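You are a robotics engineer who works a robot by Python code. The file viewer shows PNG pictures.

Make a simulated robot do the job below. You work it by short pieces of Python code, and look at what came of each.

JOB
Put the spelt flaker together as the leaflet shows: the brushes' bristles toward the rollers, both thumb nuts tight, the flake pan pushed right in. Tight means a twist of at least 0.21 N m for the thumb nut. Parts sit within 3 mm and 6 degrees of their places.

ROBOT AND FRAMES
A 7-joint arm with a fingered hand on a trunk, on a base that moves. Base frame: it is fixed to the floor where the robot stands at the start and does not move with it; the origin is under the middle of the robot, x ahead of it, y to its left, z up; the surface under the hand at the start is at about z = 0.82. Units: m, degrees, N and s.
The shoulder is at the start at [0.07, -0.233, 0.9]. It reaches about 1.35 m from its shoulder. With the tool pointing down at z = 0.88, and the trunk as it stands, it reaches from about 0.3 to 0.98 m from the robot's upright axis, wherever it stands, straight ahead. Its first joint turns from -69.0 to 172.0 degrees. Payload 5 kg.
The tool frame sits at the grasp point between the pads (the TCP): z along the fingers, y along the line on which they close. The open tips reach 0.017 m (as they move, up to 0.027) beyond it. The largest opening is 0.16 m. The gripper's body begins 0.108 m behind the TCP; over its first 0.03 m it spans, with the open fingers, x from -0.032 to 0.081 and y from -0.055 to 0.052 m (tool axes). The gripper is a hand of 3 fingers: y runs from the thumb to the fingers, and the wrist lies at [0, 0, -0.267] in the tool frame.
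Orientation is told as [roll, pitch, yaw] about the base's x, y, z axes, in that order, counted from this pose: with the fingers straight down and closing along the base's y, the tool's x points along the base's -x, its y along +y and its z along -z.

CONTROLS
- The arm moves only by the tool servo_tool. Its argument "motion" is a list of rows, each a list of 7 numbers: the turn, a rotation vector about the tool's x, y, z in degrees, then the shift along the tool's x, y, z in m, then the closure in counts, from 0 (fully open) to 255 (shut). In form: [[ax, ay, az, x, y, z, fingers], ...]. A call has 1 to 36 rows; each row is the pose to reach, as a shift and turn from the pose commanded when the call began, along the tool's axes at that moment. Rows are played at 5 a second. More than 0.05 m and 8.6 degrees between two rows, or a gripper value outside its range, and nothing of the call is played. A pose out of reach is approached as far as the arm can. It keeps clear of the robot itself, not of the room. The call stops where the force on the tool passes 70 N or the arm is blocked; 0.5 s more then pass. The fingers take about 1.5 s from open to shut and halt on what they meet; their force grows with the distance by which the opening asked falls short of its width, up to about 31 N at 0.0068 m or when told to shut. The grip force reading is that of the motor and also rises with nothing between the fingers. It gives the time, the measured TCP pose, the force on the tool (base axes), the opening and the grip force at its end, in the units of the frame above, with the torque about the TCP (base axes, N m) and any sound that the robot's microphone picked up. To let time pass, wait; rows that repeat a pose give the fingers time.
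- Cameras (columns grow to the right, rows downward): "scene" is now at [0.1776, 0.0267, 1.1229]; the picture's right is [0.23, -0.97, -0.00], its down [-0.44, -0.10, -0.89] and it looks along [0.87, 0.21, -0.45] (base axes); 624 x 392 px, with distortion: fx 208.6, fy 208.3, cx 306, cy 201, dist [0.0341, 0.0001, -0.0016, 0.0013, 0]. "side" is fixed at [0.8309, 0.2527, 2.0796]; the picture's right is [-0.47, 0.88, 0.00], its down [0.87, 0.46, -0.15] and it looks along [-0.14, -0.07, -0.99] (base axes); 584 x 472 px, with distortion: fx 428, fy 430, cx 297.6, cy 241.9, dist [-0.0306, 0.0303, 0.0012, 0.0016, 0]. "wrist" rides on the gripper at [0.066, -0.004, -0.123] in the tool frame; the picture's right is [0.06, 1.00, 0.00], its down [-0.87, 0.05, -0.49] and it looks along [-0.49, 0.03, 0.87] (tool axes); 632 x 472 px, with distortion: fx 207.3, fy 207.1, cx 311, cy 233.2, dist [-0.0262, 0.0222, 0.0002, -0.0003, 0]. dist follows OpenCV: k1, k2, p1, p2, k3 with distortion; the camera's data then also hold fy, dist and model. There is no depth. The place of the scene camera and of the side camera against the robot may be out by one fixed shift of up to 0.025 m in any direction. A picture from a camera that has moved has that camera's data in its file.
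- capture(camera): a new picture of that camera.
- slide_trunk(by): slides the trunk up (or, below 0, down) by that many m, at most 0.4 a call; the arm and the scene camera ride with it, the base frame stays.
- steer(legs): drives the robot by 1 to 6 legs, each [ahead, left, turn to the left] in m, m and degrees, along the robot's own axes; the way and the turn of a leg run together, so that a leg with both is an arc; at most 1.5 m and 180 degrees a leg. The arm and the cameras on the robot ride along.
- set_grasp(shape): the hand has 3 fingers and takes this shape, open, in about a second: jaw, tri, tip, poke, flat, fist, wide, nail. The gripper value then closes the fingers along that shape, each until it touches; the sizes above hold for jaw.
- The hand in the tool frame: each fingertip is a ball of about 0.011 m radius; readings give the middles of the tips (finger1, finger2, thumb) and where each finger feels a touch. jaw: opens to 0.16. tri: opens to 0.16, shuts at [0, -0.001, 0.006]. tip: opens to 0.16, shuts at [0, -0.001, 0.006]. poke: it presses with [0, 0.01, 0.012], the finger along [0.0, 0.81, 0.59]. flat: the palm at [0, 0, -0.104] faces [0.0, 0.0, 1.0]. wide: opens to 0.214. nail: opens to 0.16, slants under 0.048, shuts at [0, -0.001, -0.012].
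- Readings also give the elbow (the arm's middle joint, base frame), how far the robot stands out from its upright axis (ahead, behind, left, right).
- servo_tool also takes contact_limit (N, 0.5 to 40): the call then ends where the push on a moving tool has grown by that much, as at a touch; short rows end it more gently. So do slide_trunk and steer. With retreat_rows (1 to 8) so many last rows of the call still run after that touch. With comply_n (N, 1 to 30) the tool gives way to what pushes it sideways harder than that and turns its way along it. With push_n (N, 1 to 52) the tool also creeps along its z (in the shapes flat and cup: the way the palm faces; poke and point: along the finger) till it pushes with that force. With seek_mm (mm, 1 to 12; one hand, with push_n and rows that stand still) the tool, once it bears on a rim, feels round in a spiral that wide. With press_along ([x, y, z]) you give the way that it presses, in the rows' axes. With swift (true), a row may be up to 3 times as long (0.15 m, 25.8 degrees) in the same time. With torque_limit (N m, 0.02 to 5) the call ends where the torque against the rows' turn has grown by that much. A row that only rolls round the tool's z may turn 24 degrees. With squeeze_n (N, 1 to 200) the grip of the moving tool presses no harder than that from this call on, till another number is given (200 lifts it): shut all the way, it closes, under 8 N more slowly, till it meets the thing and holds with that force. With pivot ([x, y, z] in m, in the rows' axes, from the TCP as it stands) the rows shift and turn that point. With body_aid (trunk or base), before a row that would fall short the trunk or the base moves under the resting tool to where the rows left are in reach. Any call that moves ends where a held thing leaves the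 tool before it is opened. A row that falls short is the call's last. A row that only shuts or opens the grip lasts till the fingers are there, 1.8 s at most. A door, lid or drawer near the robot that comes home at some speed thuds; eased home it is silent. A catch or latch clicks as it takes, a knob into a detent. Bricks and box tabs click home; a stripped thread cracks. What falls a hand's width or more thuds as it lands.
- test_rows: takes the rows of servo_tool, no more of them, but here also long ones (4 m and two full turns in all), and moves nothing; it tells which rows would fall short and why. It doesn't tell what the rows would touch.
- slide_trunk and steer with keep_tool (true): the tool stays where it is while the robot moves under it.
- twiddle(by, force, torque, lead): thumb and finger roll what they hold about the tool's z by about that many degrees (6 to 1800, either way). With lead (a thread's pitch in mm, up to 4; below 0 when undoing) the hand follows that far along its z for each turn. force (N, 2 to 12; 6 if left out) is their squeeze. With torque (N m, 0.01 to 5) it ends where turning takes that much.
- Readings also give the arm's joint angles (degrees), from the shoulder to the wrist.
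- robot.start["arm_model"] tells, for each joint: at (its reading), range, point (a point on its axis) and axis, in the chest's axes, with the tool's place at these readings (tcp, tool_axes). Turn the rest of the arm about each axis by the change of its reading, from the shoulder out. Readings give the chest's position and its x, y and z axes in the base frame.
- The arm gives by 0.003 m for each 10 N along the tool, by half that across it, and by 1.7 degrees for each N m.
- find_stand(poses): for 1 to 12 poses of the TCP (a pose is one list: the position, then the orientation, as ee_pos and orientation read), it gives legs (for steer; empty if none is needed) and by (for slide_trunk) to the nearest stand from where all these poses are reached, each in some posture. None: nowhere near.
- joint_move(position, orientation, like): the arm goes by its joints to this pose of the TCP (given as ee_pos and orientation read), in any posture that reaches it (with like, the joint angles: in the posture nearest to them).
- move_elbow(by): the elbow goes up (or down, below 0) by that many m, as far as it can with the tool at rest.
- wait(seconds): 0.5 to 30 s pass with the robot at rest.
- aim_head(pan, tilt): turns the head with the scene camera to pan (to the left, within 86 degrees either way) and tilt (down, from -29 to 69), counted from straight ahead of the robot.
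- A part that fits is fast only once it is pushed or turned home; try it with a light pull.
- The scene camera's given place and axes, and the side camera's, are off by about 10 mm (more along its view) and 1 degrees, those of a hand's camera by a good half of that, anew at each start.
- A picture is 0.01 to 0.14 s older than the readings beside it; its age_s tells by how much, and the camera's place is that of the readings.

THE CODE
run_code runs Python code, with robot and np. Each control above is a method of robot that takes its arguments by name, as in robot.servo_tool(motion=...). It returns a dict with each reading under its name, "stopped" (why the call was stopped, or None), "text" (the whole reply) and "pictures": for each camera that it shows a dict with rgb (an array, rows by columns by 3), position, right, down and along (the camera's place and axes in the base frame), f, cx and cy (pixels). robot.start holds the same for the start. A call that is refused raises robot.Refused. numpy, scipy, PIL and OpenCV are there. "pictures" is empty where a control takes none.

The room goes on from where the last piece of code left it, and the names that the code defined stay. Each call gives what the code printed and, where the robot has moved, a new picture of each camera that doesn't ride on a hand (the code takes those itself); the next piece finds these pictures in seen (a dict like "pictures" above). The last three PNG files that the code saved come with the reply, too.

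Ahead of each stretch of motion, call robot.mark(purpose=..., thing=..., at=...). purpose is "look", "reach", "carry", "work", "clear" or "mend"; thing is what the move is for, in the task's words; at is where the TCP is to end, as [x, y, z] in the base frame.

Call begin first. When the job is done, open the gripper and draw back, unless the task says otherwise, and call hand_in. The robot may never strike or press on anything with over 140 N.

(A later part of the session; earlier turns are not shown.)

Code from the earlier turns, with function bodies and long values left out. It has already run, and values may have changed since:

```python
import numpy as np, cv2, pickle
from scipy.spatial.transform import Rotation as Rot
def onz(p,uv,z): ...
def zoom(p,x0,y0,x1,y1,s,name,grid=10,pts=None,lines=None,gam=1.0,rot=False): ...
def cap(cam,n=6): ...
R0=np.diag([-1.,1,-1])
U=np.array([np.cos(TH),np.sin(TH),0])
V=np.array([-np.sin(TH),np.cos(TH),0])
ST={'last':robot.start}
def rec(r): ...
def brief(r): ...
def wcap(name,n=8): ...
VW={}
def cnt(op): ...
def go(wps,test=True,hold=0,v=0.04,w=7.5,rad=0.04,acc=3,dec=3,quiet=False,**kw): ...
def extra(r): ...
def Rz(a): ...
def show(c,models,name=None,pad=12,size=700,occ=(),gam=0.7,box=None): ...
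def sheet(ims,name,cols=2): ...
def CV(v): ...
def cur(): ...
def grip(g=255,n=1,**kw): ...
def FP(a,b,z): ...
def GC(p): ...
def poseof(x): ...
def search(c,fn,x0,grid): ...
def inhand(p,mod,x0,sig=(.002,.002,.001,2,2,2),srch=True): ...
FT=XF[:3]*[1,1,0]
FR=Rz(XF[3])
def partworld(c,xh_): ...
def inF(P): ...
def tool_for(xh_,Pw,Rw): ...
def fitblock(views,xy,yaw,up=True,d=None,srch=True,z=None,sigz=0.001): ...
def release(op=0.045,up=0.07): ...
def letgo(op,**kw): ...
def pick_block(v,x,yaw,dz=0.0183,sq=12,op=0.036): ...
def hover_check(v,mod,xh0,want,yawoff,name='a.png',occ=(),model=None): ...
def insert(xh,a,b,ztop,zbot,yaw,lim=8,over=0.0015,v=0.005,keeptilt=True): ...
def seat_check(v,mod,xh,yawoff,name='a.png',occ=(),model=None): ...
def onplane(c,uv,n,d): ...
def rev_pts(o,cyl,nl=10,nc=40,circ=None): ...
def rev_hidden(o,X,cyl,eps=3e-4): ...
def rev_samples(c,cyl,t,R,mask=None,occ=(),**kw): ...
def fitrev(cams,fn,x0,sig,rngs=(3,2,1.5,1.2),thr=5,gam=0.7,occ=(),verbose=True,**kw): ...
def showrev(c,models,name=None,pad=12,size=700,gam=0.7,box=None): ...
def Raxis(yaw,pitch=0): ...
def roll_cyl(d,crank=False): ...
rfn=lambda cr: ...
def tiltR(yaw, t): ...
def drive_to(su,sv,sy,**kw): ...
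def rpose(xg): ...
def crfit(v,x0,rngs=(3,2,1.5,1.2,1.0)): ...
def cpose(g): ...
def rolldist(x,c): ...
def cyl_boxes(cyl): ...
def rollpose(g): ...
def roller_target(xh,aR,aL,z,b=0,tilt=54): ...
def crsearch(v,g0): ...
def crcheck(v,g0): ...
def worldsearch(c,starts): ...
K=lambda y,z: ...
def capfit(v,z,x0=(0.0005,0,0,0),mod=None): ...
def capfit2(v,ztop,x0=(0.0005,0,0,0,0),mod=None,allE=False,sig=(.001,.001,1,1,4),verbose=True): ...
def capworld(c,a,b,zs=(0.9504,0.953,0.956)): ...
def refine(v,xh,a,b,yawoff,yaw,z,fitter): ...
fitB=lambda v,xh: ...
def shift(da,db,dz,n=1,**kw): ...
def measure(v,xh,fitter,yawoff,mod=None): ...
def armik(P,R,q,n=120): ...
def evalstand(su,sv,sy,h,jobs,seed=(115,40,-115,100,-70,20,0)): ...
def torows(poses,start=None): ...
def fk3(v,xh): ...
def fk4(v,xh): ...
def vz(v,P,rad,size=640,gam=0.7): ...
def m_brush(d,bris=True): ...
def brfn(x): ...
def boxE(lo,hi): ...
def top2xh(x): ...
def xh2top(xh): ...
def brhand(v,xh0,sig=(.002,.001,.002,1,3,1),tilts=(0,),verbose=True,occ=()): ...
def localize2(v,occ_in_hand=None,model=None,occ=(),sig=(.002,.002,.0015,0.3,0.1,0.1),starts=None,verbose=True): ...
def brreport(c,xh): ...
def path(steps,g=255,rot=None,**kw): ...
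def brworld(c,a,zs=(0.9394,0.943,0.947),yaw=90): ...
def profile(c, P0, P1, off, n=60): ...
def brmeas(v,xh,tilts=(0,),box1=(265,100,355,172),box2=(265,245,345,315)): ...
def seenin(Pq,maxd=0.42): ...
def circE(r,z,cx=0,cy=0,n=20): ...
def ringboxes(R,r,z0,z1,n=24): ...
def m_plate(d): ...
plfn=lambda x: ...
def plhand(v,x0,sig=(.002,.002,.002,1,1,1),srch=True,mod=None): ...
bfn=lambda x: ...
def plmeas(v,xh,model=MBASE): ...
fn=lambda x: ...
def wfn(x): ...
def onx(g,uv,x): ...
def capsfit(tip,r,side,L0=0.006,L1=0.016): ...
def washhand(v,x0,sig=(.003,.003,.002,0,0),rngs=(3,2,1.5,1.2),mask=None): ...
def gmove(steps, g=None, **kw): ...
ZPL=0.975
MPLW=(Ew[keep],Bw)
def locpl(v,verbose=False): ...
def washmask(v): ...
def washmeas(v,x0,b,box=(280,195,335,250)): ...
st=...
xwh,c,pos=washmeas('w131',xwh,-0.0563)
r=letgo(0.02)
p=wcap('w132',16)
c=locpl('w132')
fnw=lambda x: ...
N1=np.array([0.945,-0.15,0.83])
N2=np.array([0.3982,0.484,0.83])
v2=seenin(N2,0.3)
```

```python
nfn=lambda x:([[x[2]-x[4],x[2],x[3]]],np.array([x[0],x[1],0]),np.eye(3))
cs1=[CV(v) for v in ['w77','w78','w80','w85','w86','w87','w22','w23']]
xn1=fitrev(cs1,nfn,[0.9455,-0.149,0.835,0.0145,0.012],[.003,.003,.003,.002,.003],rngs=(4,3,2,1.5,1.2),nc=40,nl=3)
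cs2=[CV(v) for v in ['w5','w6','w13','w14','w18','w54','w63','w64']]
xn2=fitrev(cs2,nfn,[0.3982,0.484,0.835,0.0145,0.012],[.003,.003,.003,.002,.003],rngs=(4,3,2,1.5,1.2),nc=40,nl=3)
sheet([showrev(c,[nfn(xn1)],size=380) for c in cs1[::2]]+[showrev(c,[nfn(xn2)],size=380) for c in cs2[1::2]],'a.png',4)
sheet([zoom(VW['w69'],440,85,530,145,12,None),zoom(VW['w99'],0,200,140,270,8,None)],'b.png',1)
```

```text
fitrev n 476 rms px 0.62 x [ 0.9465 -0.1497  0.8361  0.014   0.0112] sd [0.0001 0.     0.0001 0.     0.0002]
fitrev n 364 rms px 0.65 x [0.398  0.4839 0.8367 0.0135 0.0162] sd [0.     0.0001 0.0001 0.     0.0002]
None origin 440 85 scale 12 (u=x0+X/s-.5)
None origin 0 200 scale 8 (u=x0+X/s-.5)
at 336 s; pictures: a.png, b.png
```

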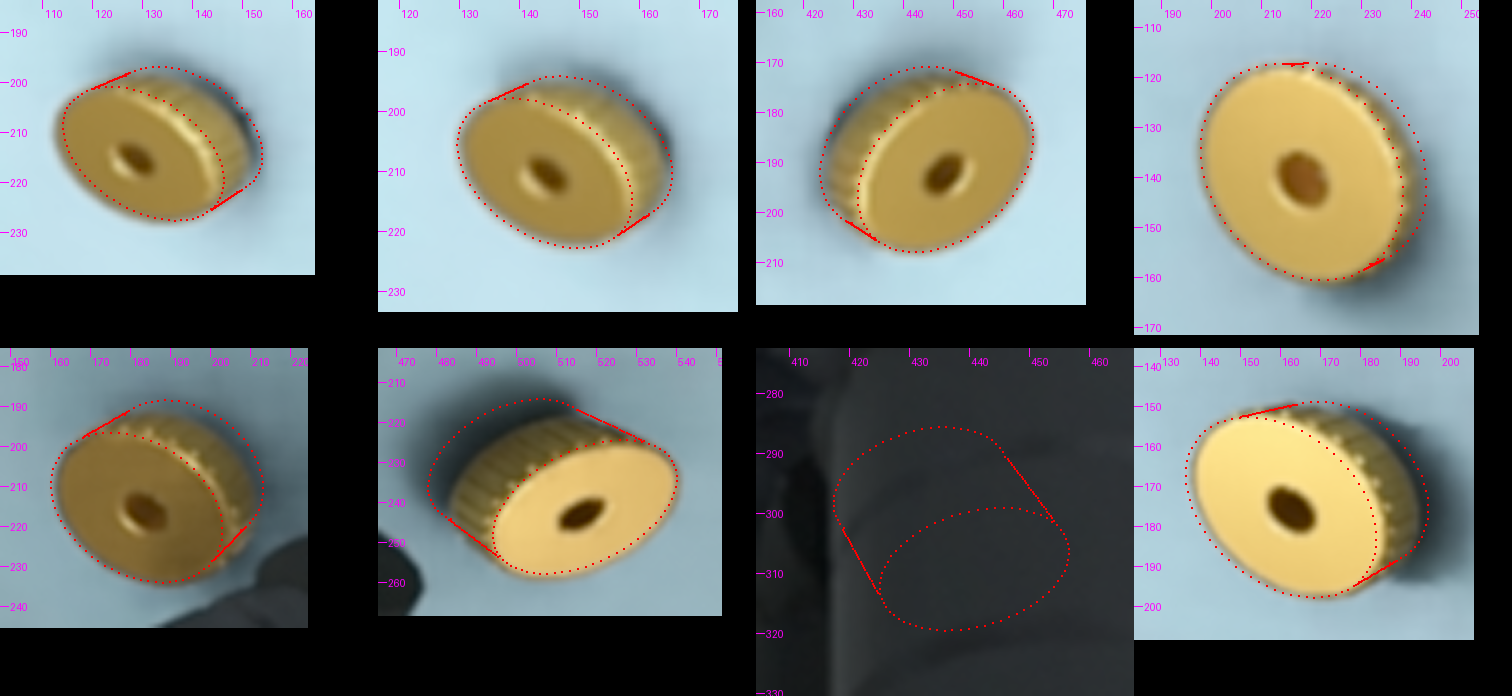

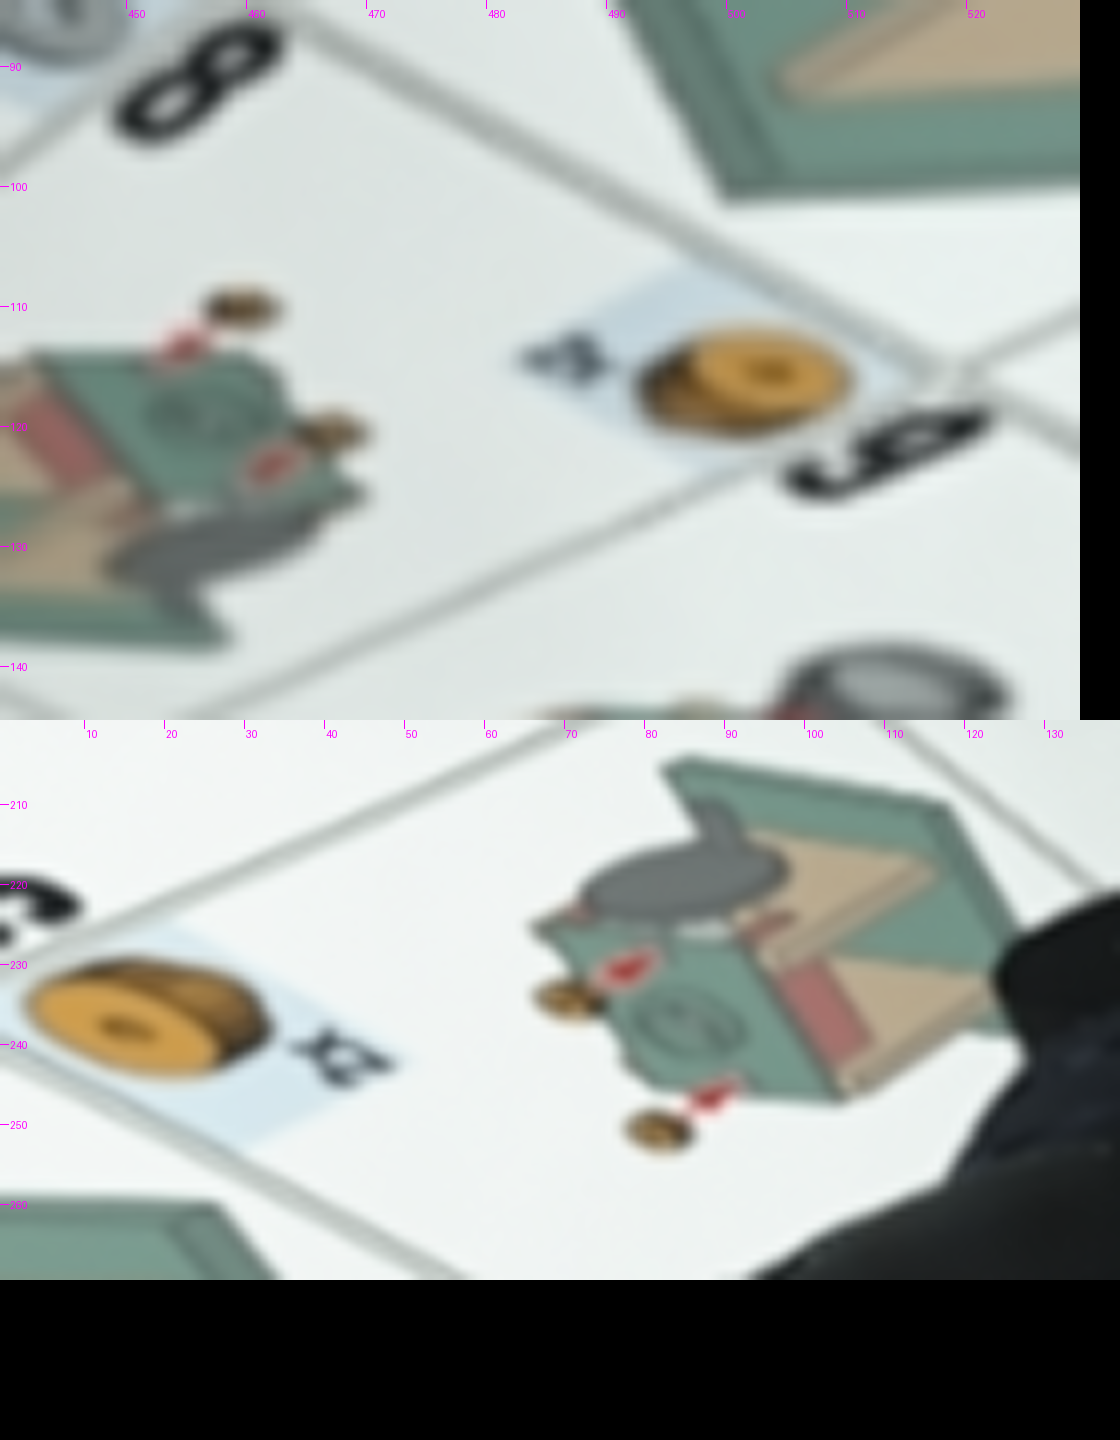

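```python
import inspect
N1=np.array([0.9465,-0.1497,0.83]); N2=np.array([0.398,0.4839,0.83])
a=seenin(N1,0.6); print('--'); b=seenin(N2,0.45)
ps=cap('scene',4); pd=cap('side',4)
sheet([zoom(ps,0,0,624,392,1,None,grid=50),zoom(pd,0,0,584,472,1,None,grid=50)],'a.png',2)
print(ST['last']['text'])
```

```text
w0 [303. 260.] 0.557 [ 0.61  -0.145  1.274]
w21 [187. 153.] 0.338 [ 0.783 -0.206  1.12 ]
w22 [222. 139.] 0.177 [ 0.878 -0.146  0.993]
w23 [198. 145.] 0.146 [ 0.878 -0.147  0.959]
w24 [ 97. 300.] 0.595 [0.493 0.113 1.112]
w25 [ 77. 326.] 0.578 [0.49  0.113 1.067]
w27 [ 92. 192.] 0.361 [ 0.737 -0.326  1.066]
w28 [ 36. 208.] 0.329 [ 0.737 -0.326  1.012]
w29 [ 73. 198.] 0.346 [ 0.737 -0.327  1.042]
w33 [239. 159.] 0.528 [ 0.518 -0.41   0.995]
w34 [230. 163.] 0.484 [ 0.553 -0.398  0.964]
w35 [234. 164.] 0.486 [ 0.555 -0.398  0.973]
w36 [247. 164.] 0.496 [ 0.553 -0.399  0.998]
w37 [247. 164.] 0.496 [ 0.553 -0.399  0.998]
w38 [247. 164.] 0.496 [ 0.553 -0.399  0.998]
w42 [422. 338.] 0.359 [ 0.667 -0.01   1.006]
w43 [438. 377.] 0.333 [ 0.675 -0.007  0.96 ]
w44 [435. 375.] 0.334 [ 0.676 -0.006  0.963]
w45 [101. 299.] 0.596 [0.49  0.111 1.112]
w46 [ 94. 302.] 0.596 [0.49  0.113 1.109]
w47 [ 90. 307.] 0.596 [0.493 0.115 1.111]
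w48 [ 92. 307.] 0.595 [0.494 0.114 1.113]
w49 [ 98. 301.] 0.598 [0.489 0.114 1.112]
w50 [ 96. 303.] 0.596 [0.489 0.112 1.108]
w51 [ 77. 326.] 0.586 [0.501 0.118 1.101]
w52 [ 78. 325.] 0.586 [0.501 0.118 1.101]
w77 [135. 212.] 0.267 [ 0.82  -0.295  1.015]
w78 [114. 227.] 0.249 [ 0.821 -0.296  0.987]
w78b [114. 227.] 0.249 [ 0.821 -0.296  0.987]
w79 [109. 229.] 0.249 [ 0.82  -0.297  0.986]
w80 [149. 208.] 0.279 [ 0.821 -0.297  1.031]
w85 [428. 185.] 0.224 [ 0.811 -0.146  1.009]
w86 [443. 189.] 0.205 [ 0.814 -0.15   0.987]
w87 [416. 175.] 0.243 [ 0.812 -0.151  1.032]
w92 [188. 328.] 0.352 [ 0.891 -0.449  1.008]
w93 [174. 352.] 0.339 [ 0.89  -0.45   0.976]
w94 [189. 328.] 0.354 [ 0.891 -0.45   1.009]
--
w4 [331. 248.] 0.399 [0.406 0.26  1.16 ]
w5 [224. 191.] 0.218 [0.384 0.378 1.02 ]
w6 [187. 212.] 0.164 [0.385 0.382 0.958]
w7 [189. 212.] 0.164 [0.385 0.382 0.958]
w8 [189. 212.] 0.163 [0.386 0.383 0.958]
w9 [108. 152.] 0.396 [0.547 0.256 1.118]
w10 [ 99. 156.] 0.39 [0.545 0.252 1.106]
w11 [ 83. 156.] 0.374 [0.544 0.254 1.086]
w12 [ 65. 159.] 0.362 [0.544 0.253 1.067]
w13 [473. 217.] 0.232 [0.33  0.63  0.997]
w14 [508. 237.] 0.204 [0.33  0.627 0.959]
w15 [120. 185.] 0.401 [0.583 0.269 1.113]
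w16 [ 87. 196.] 0.37 [0.582 0.267 1.066]
w17 [246. 303.] 0.256 [0.447 0.676 0.992]
w18 [231. 326.] 0.235 [0.451 0.673 0.959]
w40 [347. 408.] 0.447 [0.399 0.095 1.051]
w41 [349. 405.] 0.447 [0.397 0.095 1.052]
w53 [416. 279.] 0.253 [0.362 0.298 0.998]
w54 [437. 304.] 0.233 [0.362 0.297 0.964]
w55 [437. 305.] 0.232 [0.362 0.297 0.963]
w63 [194. 160.] 0.186 [0.328 0.546 0.991]
w64 [168. 174.] 0.162 [0.324 0.546 0.96 ]
w65 [109. 153.] 0.392 [0.547 0.256 1.113]
w66 [104. 151.] 0.391 [0.547 0.255 1.11 ]
w67 [ 97. 152.] 0.385 [0.547 0.254 1.101]
w68 [ 94. 152.] 0.383 [0.547 0.254 1.098]
w70 [178. 345.] 0.345 [0.624 0.696 0.983]
w71 [164. 362.] 0.334 [0.623 0.69  0.964]
w72 [119. 179.] 0.401 [0.583 0.269 1.115]
w73 [117. 175.] 0.401 [0.58  0.267 1.113]
w74 [117. 176.] 0.4 [0.58  0.268 1.113]
w75 [112. 178.] 0.396 [0.583 0.269 1.107]
w76 [106. 178.] 0.39 [0.581 0.268 1.099]
w99 [424. 222.] 0.416 [0.481 0.243 1.159]
w100 [588. 115.] 0.226 [0.463 0.329 0.982]
w107 [307. 305.] 0.439 [0.521 0.176 1.119]
w108 [306. 304.] 0.437 [0.518 0.178 1.119]
w109 [306. 307.] 0.433 [0.519 0.177 1.111]
w110 [305. 312.] 0.426 [0.517 0.177 1.1  ]
w111 [305. 312.] 0.426 [0.517 0.177 1.1  ]
w112 [566. 123.] 0.231 [0.459 0.328 0.989]
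w116 [600. 117.] 0.225 [0.462 0.327 0.977]
w117 [607.  98.] 0.222 [0.473 0.325 0.966]
None origin 0 0 scale 1 (u=x0+X/s-.5)
None origin 0 0 scale 1 (u=x0+X/s-.5)
time_s: 335.6
ee_pos: [0.5421, 0.124, 0.9857]
orientation: [0.1, 0.0, -49.9]
ft_force: [0.1, -0.2, -0.6]
mean force: [-0.14, 0.28, 0.12]
moment: [-0.01, 0.03, 0.0]
opening: 0.0181
grip_force: 0.0
shape: nail
fingertips: [[0.0148, 0.0213, -0.0117], [-0.0149, 0.0201, -0.0119], [-0.0002, -0.0221, -0.0132]]
joint angles: [120.1, 40.7, -117.1, 132.2, -70.3, 12.0, 149.1]
elbow: [0.5162, -0.2807, 1.4814]
joints allow a turn about the tool's z of: [20.0, -320.0]
trunk travel left (down, up): [-0.661, 0.279]
robot x, y, heading: [-0.0535, 0.1956, 11.3]
stands out: [0.657, 0.28, 0.28, 0.674]
chest position: [-0.0465, 0.1905, 1.2708]
chest axes: [[0.9818, 0.1901, -0.0039], [-0.1901, 0.9818, 0.0039], [0.0046, -0.003, 1.0]]
head pan, tilt: [13.3, 26.7]
at 336 s; pictures: a.png
```

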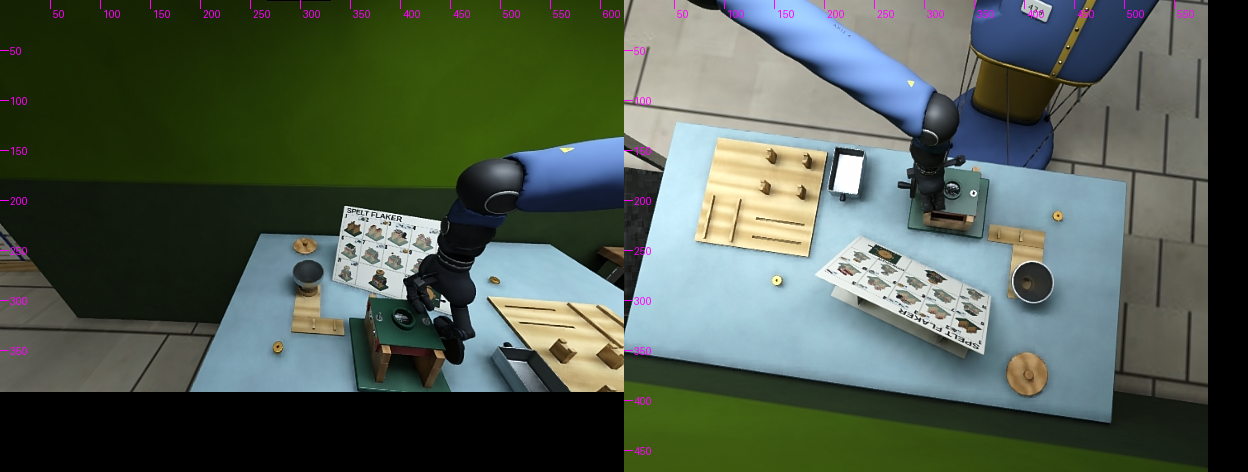

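```python
ims=[vz(v,N1,0.02,size=520) for v in ['w22','w23','w86']]+[vz(v,N2,0.02,size=520) for v in ['w6','w64','w14']]
sheet(ims,'a.png',3)
```

```text
at 336 s; pictures: a.png
```

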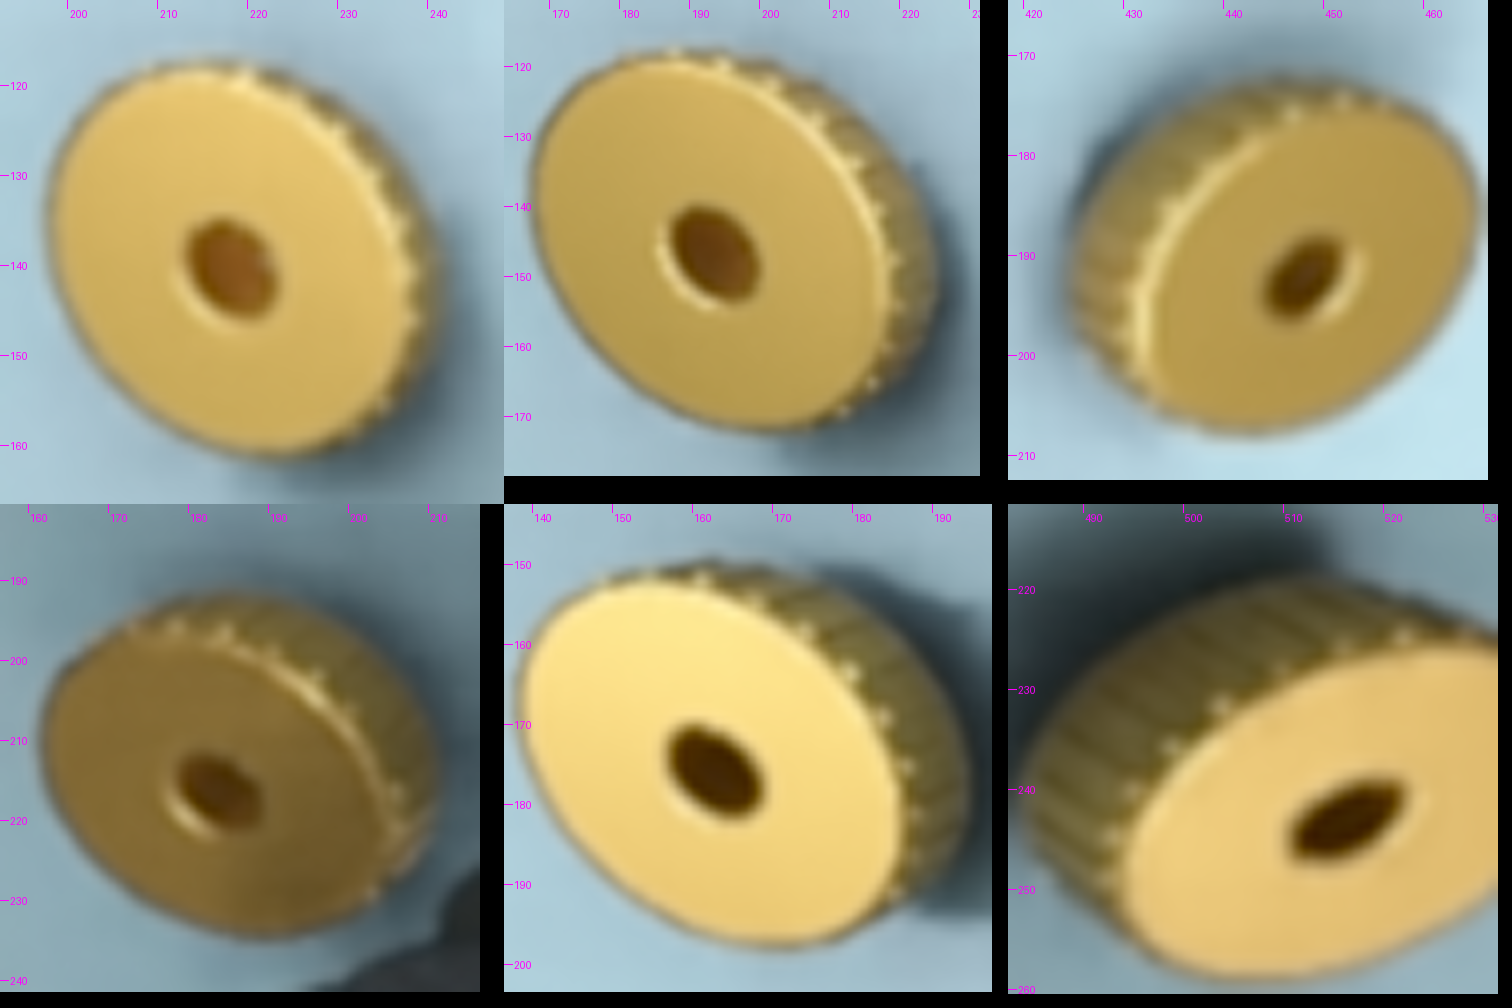

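```python
x,y,hd=ST['last']['robot x, y, heading']
su,sv=np.array([x,y,0])@U,np.array([x,y,0])@V; print(su,sv)
jobs={'n1_20':([0.9465,-0.1497,0.84],20),'n1h20':([0.9465,-0.1497,0.92],20),'n1_45':([0.9465,-0.1497,0.84],45),'mid':([0.72,-0.13,0.98],0),'mid2':([0.72,-0.13,1.03],60),'mid3':([0.60,0.0,1.06],100),
'sR':(FP(0,-0.0563,1.04),125),'sRl':(FP(0,-0.0563,0.995),125),'sL':(FP(0,0.0563,1.04),95),'n2':([0.398,0.4839,0.84],110),'hop':([0.62,0.485,0.9],110),'lid':([0.85,0.595,0.85],110),'hopon':(FP(0,0,1.12),110),'lidon':(FP(0,0,1.15),110)}
evalstand(su,sv,hd,0.37,jobs)
print(cnt(0.05),cnt(0.16),cnt(0.02))
```

```text
0.016625584822454697 0.20210195429364697
-- (np.float64(0.016625584822454697), np.float64(0.20210195429364697), 11.3, 0.37)
     n1_20 [  97   43 -117   62  -73   15   12] err 0.000 margin 11 elb [ 0.55 -0.28  1.31]
     n1h20 [ 105   42 -122   64  -75   19   12] err 0.000 margin 9 elb [ 0.55 -0.28  1.37]
     n1_45 [  97   43 -117   62  -73   15  -13] err 0.000 margin 11 elb [ 0.55 -0.28  1.31]
       mid [ 121   60 -125  107  -78   12   55] err 0.000 margin 6 elb [ 0.42 -0.43  1.41]
      mid2 [ 127   59 -128  107  -80   16   -6] err 0.000 margin 4 elb [ 0.41 -0.42  1.45]
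      mid3 [ 131   53 -124  126  -77   19  -21] err 0.000 margin 7 elb [ 0.42 -0.39  1.5 ]
        sR [ 126   41 -117  132  -70   18  -26] err 0.000 margin 12 elb [ 0.49 -0.28  1.52]
       sRl [ 120   41 -117  132  -70   13  -26] err 0.000 margin 12 elb [ 0.51 -0.28  1.49]
        sL [ 124   29 -113  131  -66   19   16] err 0.000 margin 13 elb [ 0.53 -0.17  1.54]
        n2 [ 103   -2 -112  115  -64    3   16] err 0.000 margin 20 elb [0.58 0.15 1.38]
       hop [ 106    4 -114   94  -66   15   -9] err 0.000 margin 18 elb [0.59 0.09 1.42]
       lid [  94  -21 -135   28  -67   42  -42] err 0.000 margin 2 elb [0.52 0.31 1.28]
     hopon [ 133   35 -114  130  -69   27   -6] err 0.000 margin 14 elb [ 0.47 -0.24  1.59]
     lidon [ 136   35 -114  129  -70   31   -7] err 0.000 margin 14 elb [ 0.45 -0.24  1.61]
175.3125 0.0 223.125
at 336 s; pictures: none, as the robot has not moved
```

```python
p0,Rc=cur()
up=p0+np.array([0.003,-0.006,0.055])
robot.mark(purpose='clear',thing='washer',at=[float(q) for q in up])
r=go([(p0+[0,0,0.03],Rc),(up,Rc)],v=0.03)
r=rec(robot.set_grasp(shape='tip')); ST['g']=0; brief(r)
hov=np.array([0.9465,-0.1497,0.885])+0.003*np.array([np.cos(np.radians(-55)),np.sin(np.radians(-55)),0])
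robot.mark(purpose='reach',thing='thumb nut',at=[float(hov[0]),float(hov[1]),0.8405])
r=go([([0.60,-0.03,1.035],-25,cnt(0.12)),([0.74,-0.16,0.98],10,cnt(0.07)),(hov+[0,0,0.035],35,cnt(0.045)),(hov,35,cnt(0.045))],v=0.045,rad=0.06)
if r is not None:
    extra(r); p=wcap('w133'); zoom(p,0,0,632,472,2,'a.png',grid=50,gam=0.7)
```

```text
t 336.8 pos [0.5457, 0.118, 1.0407] ori [0.1, 0.2, -50.0] F [-0.4, -0.2, -1.4] M [0.01, -0.01, 0.0] open 0.0182 grip 0.0 stop: None
    fingertips: [[0.0148, 0.0213, -0.0117], [-0.0149, 0.0201, -0.0119], [-0.0002, -0.0221, -0.0132]]
    joint angles: [124.7, 41.9, -115.1, 131.9, -72.6, 17.9, 148.0]
    joints allow a turn about the tool's z of: [20.0, -320.0]
t 337.7 pos [0.5454, 0.1178, 1.0405] ori [0.1, 0.0, -49.9] F [0.3, -0.5, 0.0] M [-0.01, -0.02, -0.04] open 0.1594 grip 0.0 stop: None
t 342.0 pos [0.9469, -0.1551, 0.8879] ori [0.3, 0.1, 34.8] F [-0.6, -0.5, -0.1] M [0.02, -0.01, 0.0] open 0.0453 grip 0.0 stop: None
    fingertips: [[0.0161, 0.0328, 0.0065], [-0.0148, 0.0327, 0.0056], [0.0003, -0.0342, 0.0051]]
    joint angles: [107.2, 41.4, -129.8, 67.5, -68.3, 22.2, 2.1]
    joints allow a turn about the tool's z of: [170.0, -180.0]
    fingertips: [[0.0161, 0.0328, 0.0065], [-0.0148, 0.0327, 0.0056], [0.0003, -0.0342, 0.0051]]
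    joint angles: [107.2, 41.4, -129.8, 67.5, -68.3, 22.2, 2.1]
    joints allow a turn about the tool's z of: [170.0, -180.0]
a.png origin 0 0 scale 2 (u=x0+X/s-.5)
at 342 s; pictures: scene, side, a.png
```

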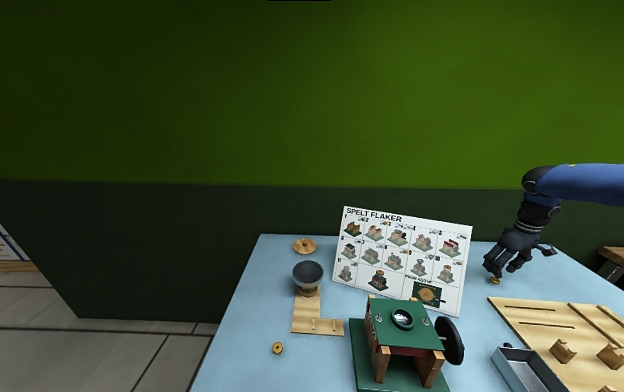

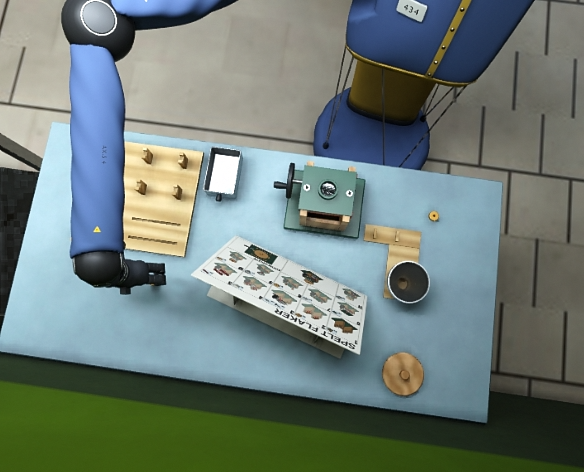

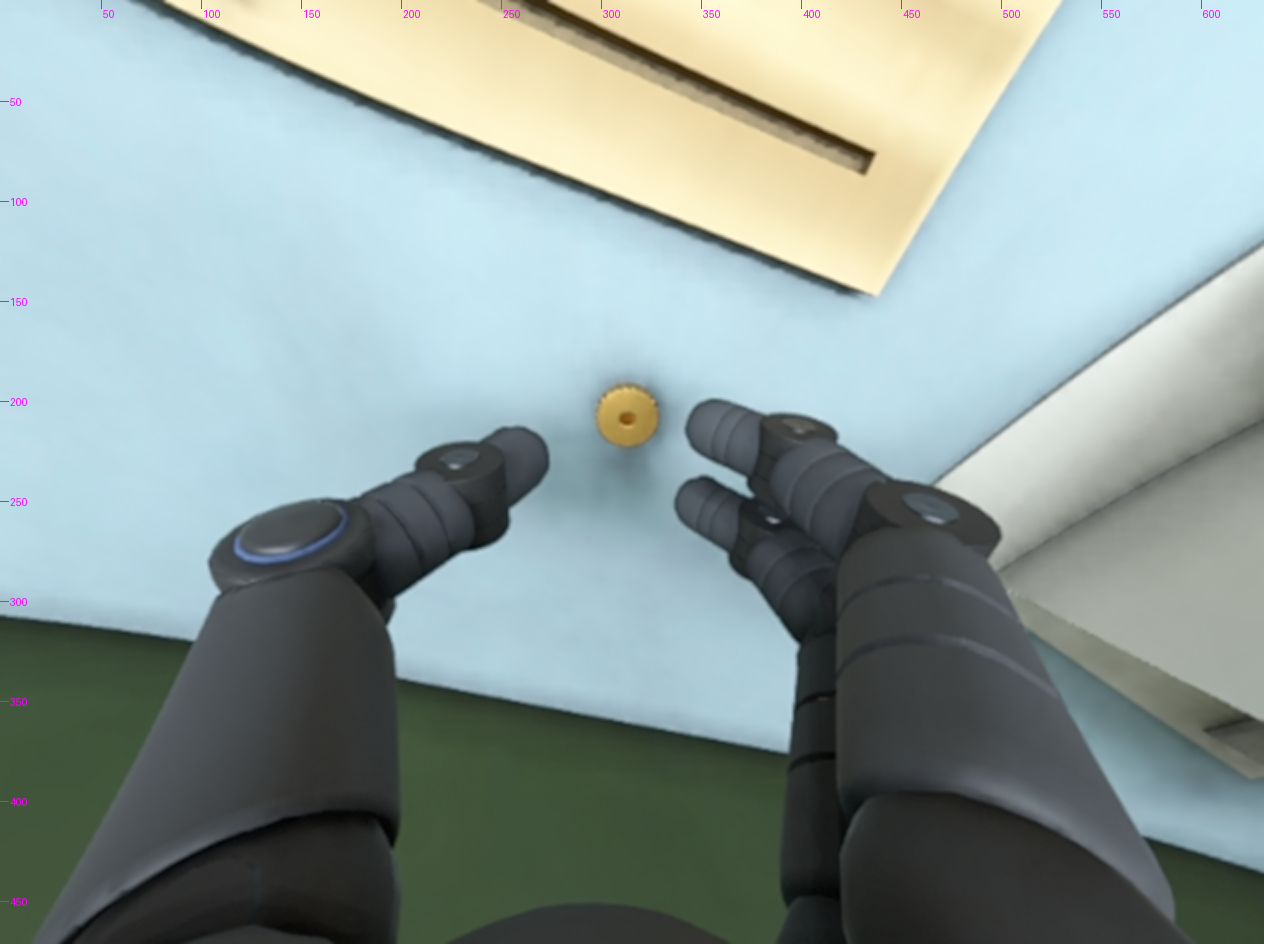

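```python
def nuthand(v,x0,sig=(.003,.003,.001,0,0,0.0003,0.001),rngs=(3,2,1.5,1.2),mask=None,size=800,pad=25):
    g=GC(VW[v])
    if mask is not None: g['mask']=mask
    fn=lambda x:([[-x[6],0,x[5]],[1e-5,2e-5,0.003]],np.array(x[:3]),Rot.from_rotvec(np.radians([x[3],x[4],0])).as_matrix())
    x=fitrev([g],fn,x0,sig,rngs=rngs,nc=40,nl=3); return x,showrev(g,[fn(x)],size=size,pad=pad,gam=0.7)
c=CV('w133'); G=c['tR']@R0.T
x0=G.T@(np.array([0.9465,-0.1497,0.8363])-c['tp']); print(x0)
g=GC(VW['w133']); q=onz(g,(312.5,208),x0[2]); print(q)
xn,im=nuthand('w133',[*np.ravel(q),0,0,0.014,0.010],sig=(.003,.003,.0001,0,0,0.001,0.002))
print(xn); im.save('a.png')
```

```text
[ 0.0025  0.0039 -0.052 ]
[[ 0.0023  0.0035 -0.052 ]]
fitrev n 156 rms px 0.43 x [ 0.003   0.0041 -0.0519  0.      0.      0.0141  0.0075] sd [0.0001 0.0001 0.0001 0.     0.     0.0001 0.0006]
[ 0.003   0.0041 -0.0519  0.      0.      0.0141  0.0075]
at 342 s; pictures: a.png
```

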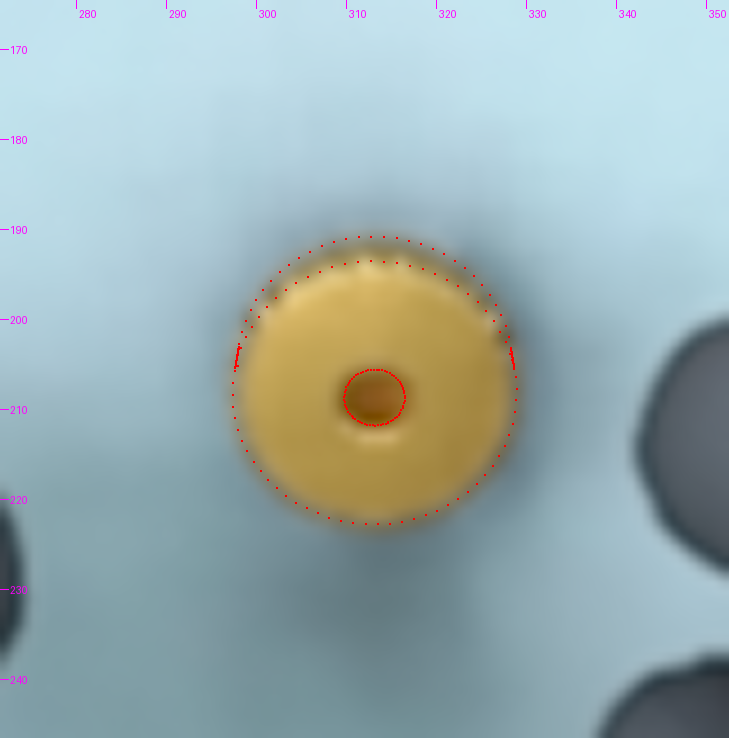

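```python
c=CV('w133'); G=c['tR']@R0.T
tgt=c['tp']+G@np.array([0.003,0.0013,0]); tgt[2]=0.8405
r=go([(np.r_[tgt[:2],0.868],35),(np.r_[tgt[:2],0.848],35)],v=0.02,dec=1,endv=0.0) if False else None
p0,Rc=cur()
steps=[np.r_[(tgt-p0)[:2]*f,dz] for f,dz in [(0.3,-0.006),(0.8,-0.018),(1,-0.031),(1,-0.040),(1,-0.045),(1,tgt[2]-p0[2])]]
rows=[[0,0,0,*[float(q) for q in Rc.T@s],float(ST['g'])] for s in steps]
r=rec(robot.servo_tool(motion=rows,contact_limit=3)); brief(r); extra(r)
p=wcap('w134'); xn,im=nuthand('w134',[0,0.0028,-0.0045,0,0,0.014,0.009],sig=(.003,.003,.002,0,0,0.0001,0.001),pad=45); im.save('a.png')
```

```text
t 344.8 pos [0.9492, -0.1511, 0.8374] ori [0.3, 0.1, 34.8] F [-1.1, -0.2, 2.0] M [-0.02, 0.01, 0.0] open 0.0459 grip 0.1 stop: stopped in row 6: the force on the tool changed by as much as was asked; the commanded pose now lies on the row's line, as far along as the tool got
    fingertips: [[0.0161, 0.0328, 0.0065], [-0.0154, 0.033, 0.0064], [0.0003, -0.0342, 0.0051]]
    touch: [[0.0123, 0.0314, 0.0188], [-0.0168, 0.0318, 0.0175], [-0.0026, -0.039, 0.0176]]
    joint angles: [102.2, 41.3, -126.4, 65.5, -67.5, 19.5, 1.3]
    joints allow a turn about the tool's z of: [180.0, -180.0]
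    stopped in row 6: the force on the tool changed by as much as was asked; the commanded pose now lies on the row's line, as far along as the tool got
fitrev n 157 rms px 0.74 x [-0.0085  0.0023  0.01    0.      0.      0.0126  0.0073] sd [0.0008 0.0001 0.0015 0.     0.     0.0002 0.0004]
at 345 s; pictures: scene, side, a.png
```

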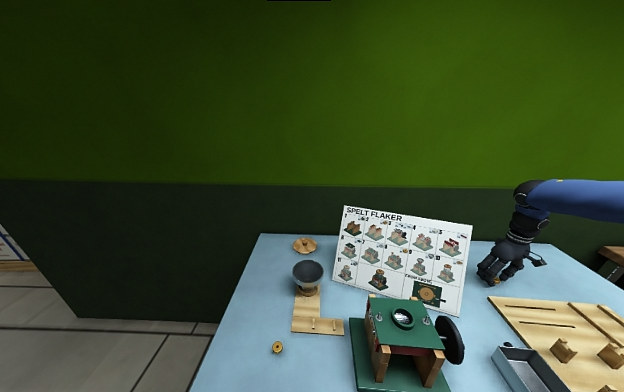

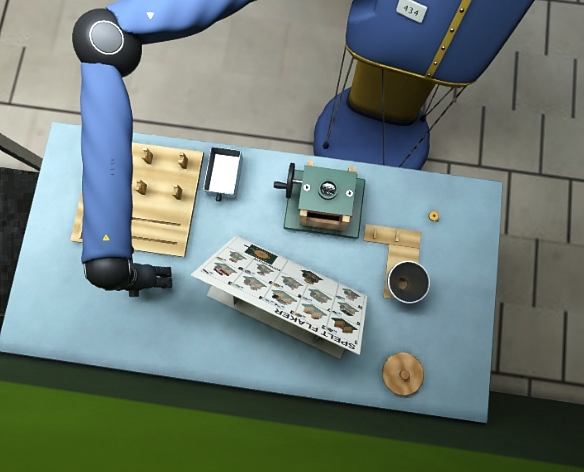

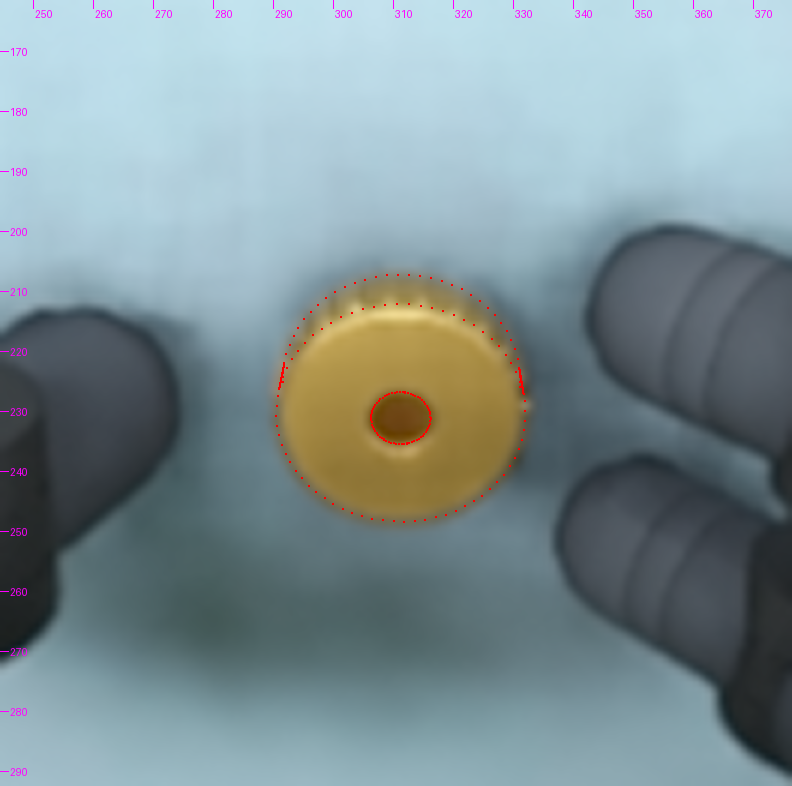

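```python
def nuthand(v,x0,sig=(.003,.003,.001,0,0,0.0003,0.001),rngs=(3,2,1.5,1.2),mask=None,size=800,pad=25):
    g=GC(VW[v])
    if mask is not None: g['mask']=mask
    fn=lambda x:([[-x[6],0,x[5]]],np.array(x[:3]),Rot.from_rotvec(np.radians([x[3],x[4],0])).as_matrix())
    x=fitrev([g],fn,x0,sig,rngs=rngs,nc=40,nl=3); m=fn(x); return x,showrev(g,[m,([[1e-5,2e-5,0.003]],m[1],m[2])],size=size,pad=pad,gam=0.7)
xn,im=nuthand('w134',[0,0.0028,-0.003,0,0,0.014,0.009],sig=(.003,.003,.0003,0,0,0.001,0.001),pad=45)
g0=ST['g']
rows=[[0,0,0,0,0,-0.001,g0+25],[0,0,0,0,0,-0.001,255],[0,0,0,0,0,-0.001,255],[0,0,0,0,0,-0.001,255],[0,0,0,0,0,-0.001,255]]
r=rec(robot.servo_tool(motion=rows,squeeze_n=8)); ST['g']=255; brief(r); extra(r)
p=wcap('w135'); xn2_,im2=nuthand('w135',[0,0.0028,-0.004,0,0,0.014,0.009],sig=(.003,.003,.0003,0,0,0.001,0.001),pad=45,mask=washmask('w135')); sheet([im,im2],'a.png',2)
```

```text
fitrev n 91 rms px 0.62 x [-0.0011  0.0027 -0.003   0.      0.      0.0141  0.0001] sd [0.0002 0.0001 0.0003 0.     0.     0.0001 0.0002]
t 346.3 pos [0.9485, -0.151, 0.8403] ori [0.0, 0.1, 34.9] F [-0.1, 0.2, 0.0] M [0.01, 0.06, 0.03] open 0.0209 grip 4.9 stop: None
    mean force: [-0.06, -0.07, 0.13]
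    fingertips: [[0.015, 0.0227, 0.0066], [-0.0156, 0.0173, 0.0058], [-0.0002, -0.0239, 0.0053]]
    touch: [-, [-0.0088, 0.0112, 0.0062], [-0.0016, -0.0121, 0.0045]]
    joint angles: [102.3, 41.4, -126.3, 65.7, -67.6, 19.4, 1.4]
    joints allow a turn about the tool's z of: [180.0, -180.0]
fitrev n 59 rms px 0.40 x [-0.0009  0.0018 -0.004   0.      0.      0.0139  0.0083] sd [0.0002 0.0001 0.0003 0.     0.     0.0001 0.0004]
at 346 s; pictures: scene, side, a.png
```

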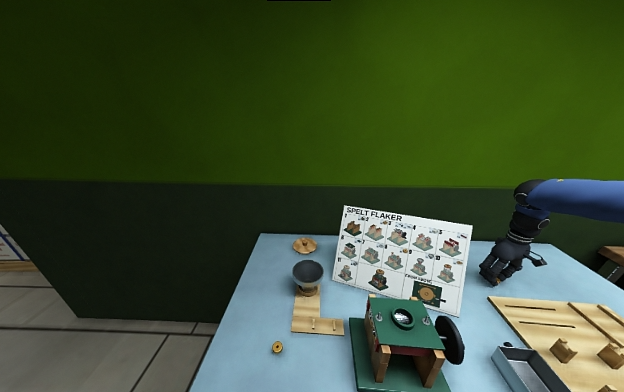

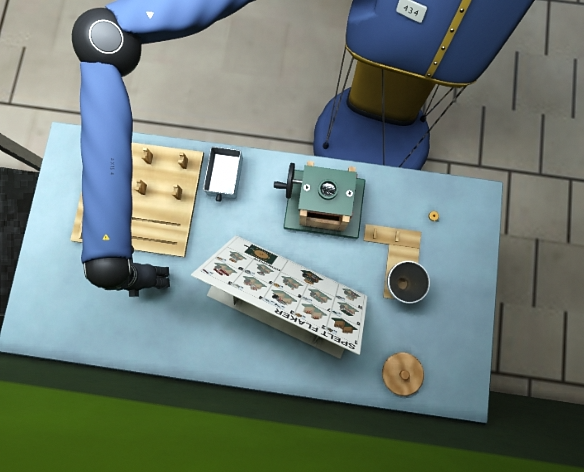

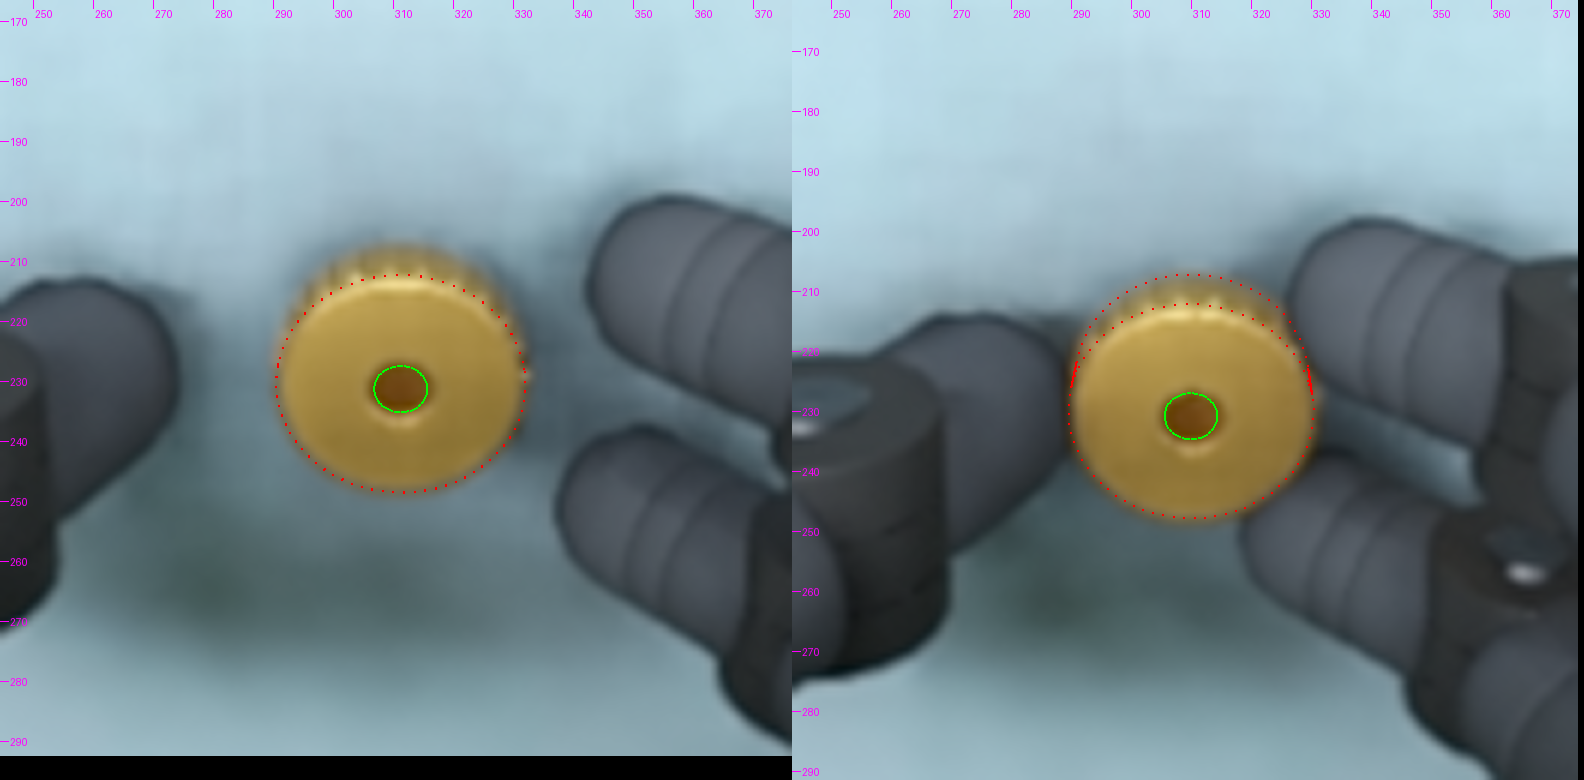

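```python
r=grip(255,3,squeeze_n=15)
p=wcap('w136'); xn2_,im2=nuthand('w136',[-0.001,0.002,-0.004,0,0,0.014,0.009],sig=(.003,.003,.0003,0,0,0.001,0.001),pad=45,mask=washmask('w136')); im2.save('a.png')
```

```text
t 347.2 pos [0.9485, -0.151, 0.8399] ori [0.0, 0.1, 34.9] F [0.1, 0.2, -0.8] M [0.02, 0.0, -0.03] open 0.0196 grip 11.0 stop: None
    mean force: [-0.1, 0.08, -0.05]
    fingertips: [[0.0153, 0.0202, 0.0061], [-0.0156, 0.0173, 0.0058], [-0.0001, -0.02, 0.004]]
    touch: [[0.0099, 0.0124, 0.0058], [-0.0099, 0.0124, 0.0052], [-0.0011, -0.0109, 0.0046]]
    joint angles: [102.3, 41.4, -126.3, 65.7, -67.6, 19.4, 1.4]
    joints allow a turn about the tool's z of: [180.0, -180.0]
fitrev n 41 rms px 0.39 x [-0.0004  0.0027 -0.004   0.      0.      0.014   0.0081] sd [0.0002 0.0001 0.0003 0.     0.     0.0001 0.0005]
at 347 s; pictures: scene, side, a.png
```

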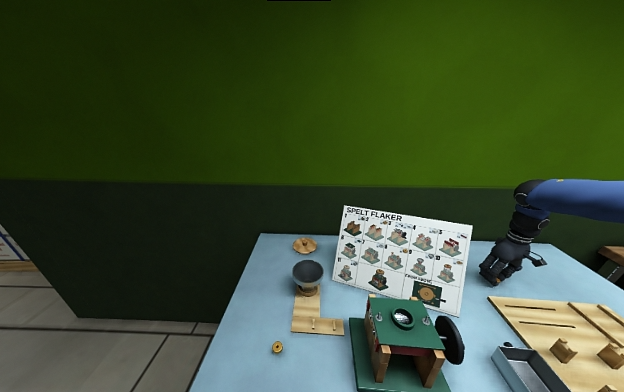

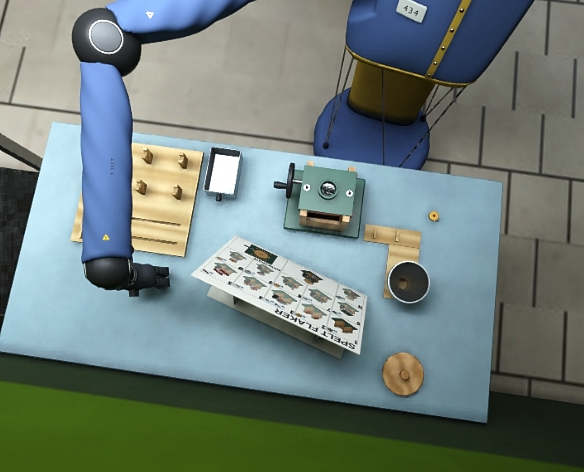

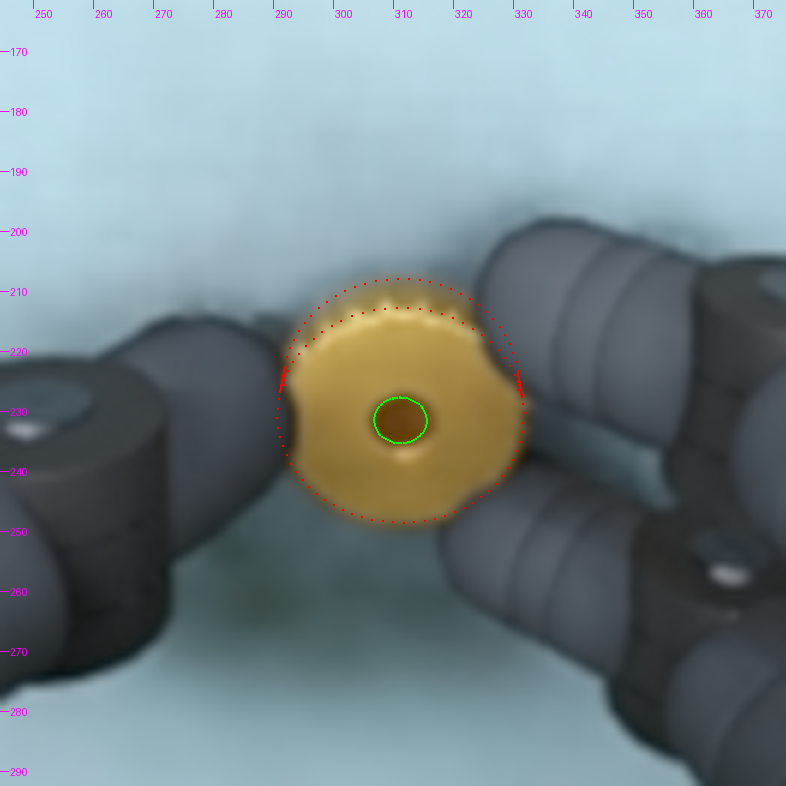

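```python
XN=np.array([-0.0004,0.0027,-0.004])
def overstud(b,yaw,z,XN=XN):
    p=FP(0,b,z); d=Rz(yaw)@np.array([XN[0],XN[1],0]); return np.array(p)-d
p0,Rc=cur()
hov=overstud(-0.0563,125,1.036)
robot.mark(purpose='carry',thing='thumb nut',at=[float(q) for q in overstud(-0.0563,125,1.012)])
r=go([(p0+[0,0,0.035],35),([0.90,-0.16,0.92],40),([0.74,-0.14,1.0],70),([0.61,0.01,1.06],108),(hov+[0,0,0.022],125),(hov,125)],v=0.042,rad=0.05)
if r is not None:
    extra(r); p=wcap('w137'); c=locpl('w137')
    xn,im2=nuthand('w137',[*XN,0,0,0.014,0.008],sig=(.001,.001,.0003,0,0,0.0005,0.001),pad=45,mask=washmask('w137'))
    Wp=c['tp']+c['tR']@R0.T@xn[:3]; print('nut top in frame',inF(Wp))
    sheet([im2,show(c,[(*MPLW,FT,FR)],size=800)],'a.png',2)
```

```text
t 351.4 pos [0.538, 0.134, 1.0357] ori [-0.3, -0.1, 124.7] F [-0.6, 0.4, -0.7] M [-0.02, 0.03, 0.02] open 0.0191 grip 10.0 stop: None
    fingertips: [[0.0153, 0.0202, 0.0061], [-0.0156, 0.0173, 0.0058], [-0.0001, -0.02, 0.004]]
    touch: [[0.0103, 0.0129, 0.0062], [-0.009, 0.0119, 0.0054], [-0.001, -0.0108, 0.0051]]
    joint angles: [126.5, 39.3, -118.0, 132.4, -68.8, 17.7, -24.1]
    joints allow a turn about the tool's z of: [190.0, -150.0]
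    fingertips: [[0.0153, 0.0202, 0.0061], [-0.0156, 0.0173, 0.0058], [-0.0001, -0.02, 0.004]]
    touch: [[0.0103, 0.0129, 0.0062], [-0.009, 0.0119, 0.0054], [-0.001, -0.0108, 0.0051]]
    joint angles: [126.5, 39.3, -118.0, 132.4, -68.8, 17.7, -24.1]
    joints allow a turn about the tool's z of: [190.0, -150.0]
D [-0.0002  0.0008 -0.0022 -0.0001  0.0001 -0.0022]
fitrev n 39 rms px 0.41 x [-0.0001  0.0026 -0.004   0.      0.      0.0138  0.0096] sd [0.0002 0.0001 0.0003 0.     0.     0.0001 0.0006]
nut top in frame [ 0.0007 -0.0528  1.0296]
at 351 s; pictures: scene, side, a.png
```

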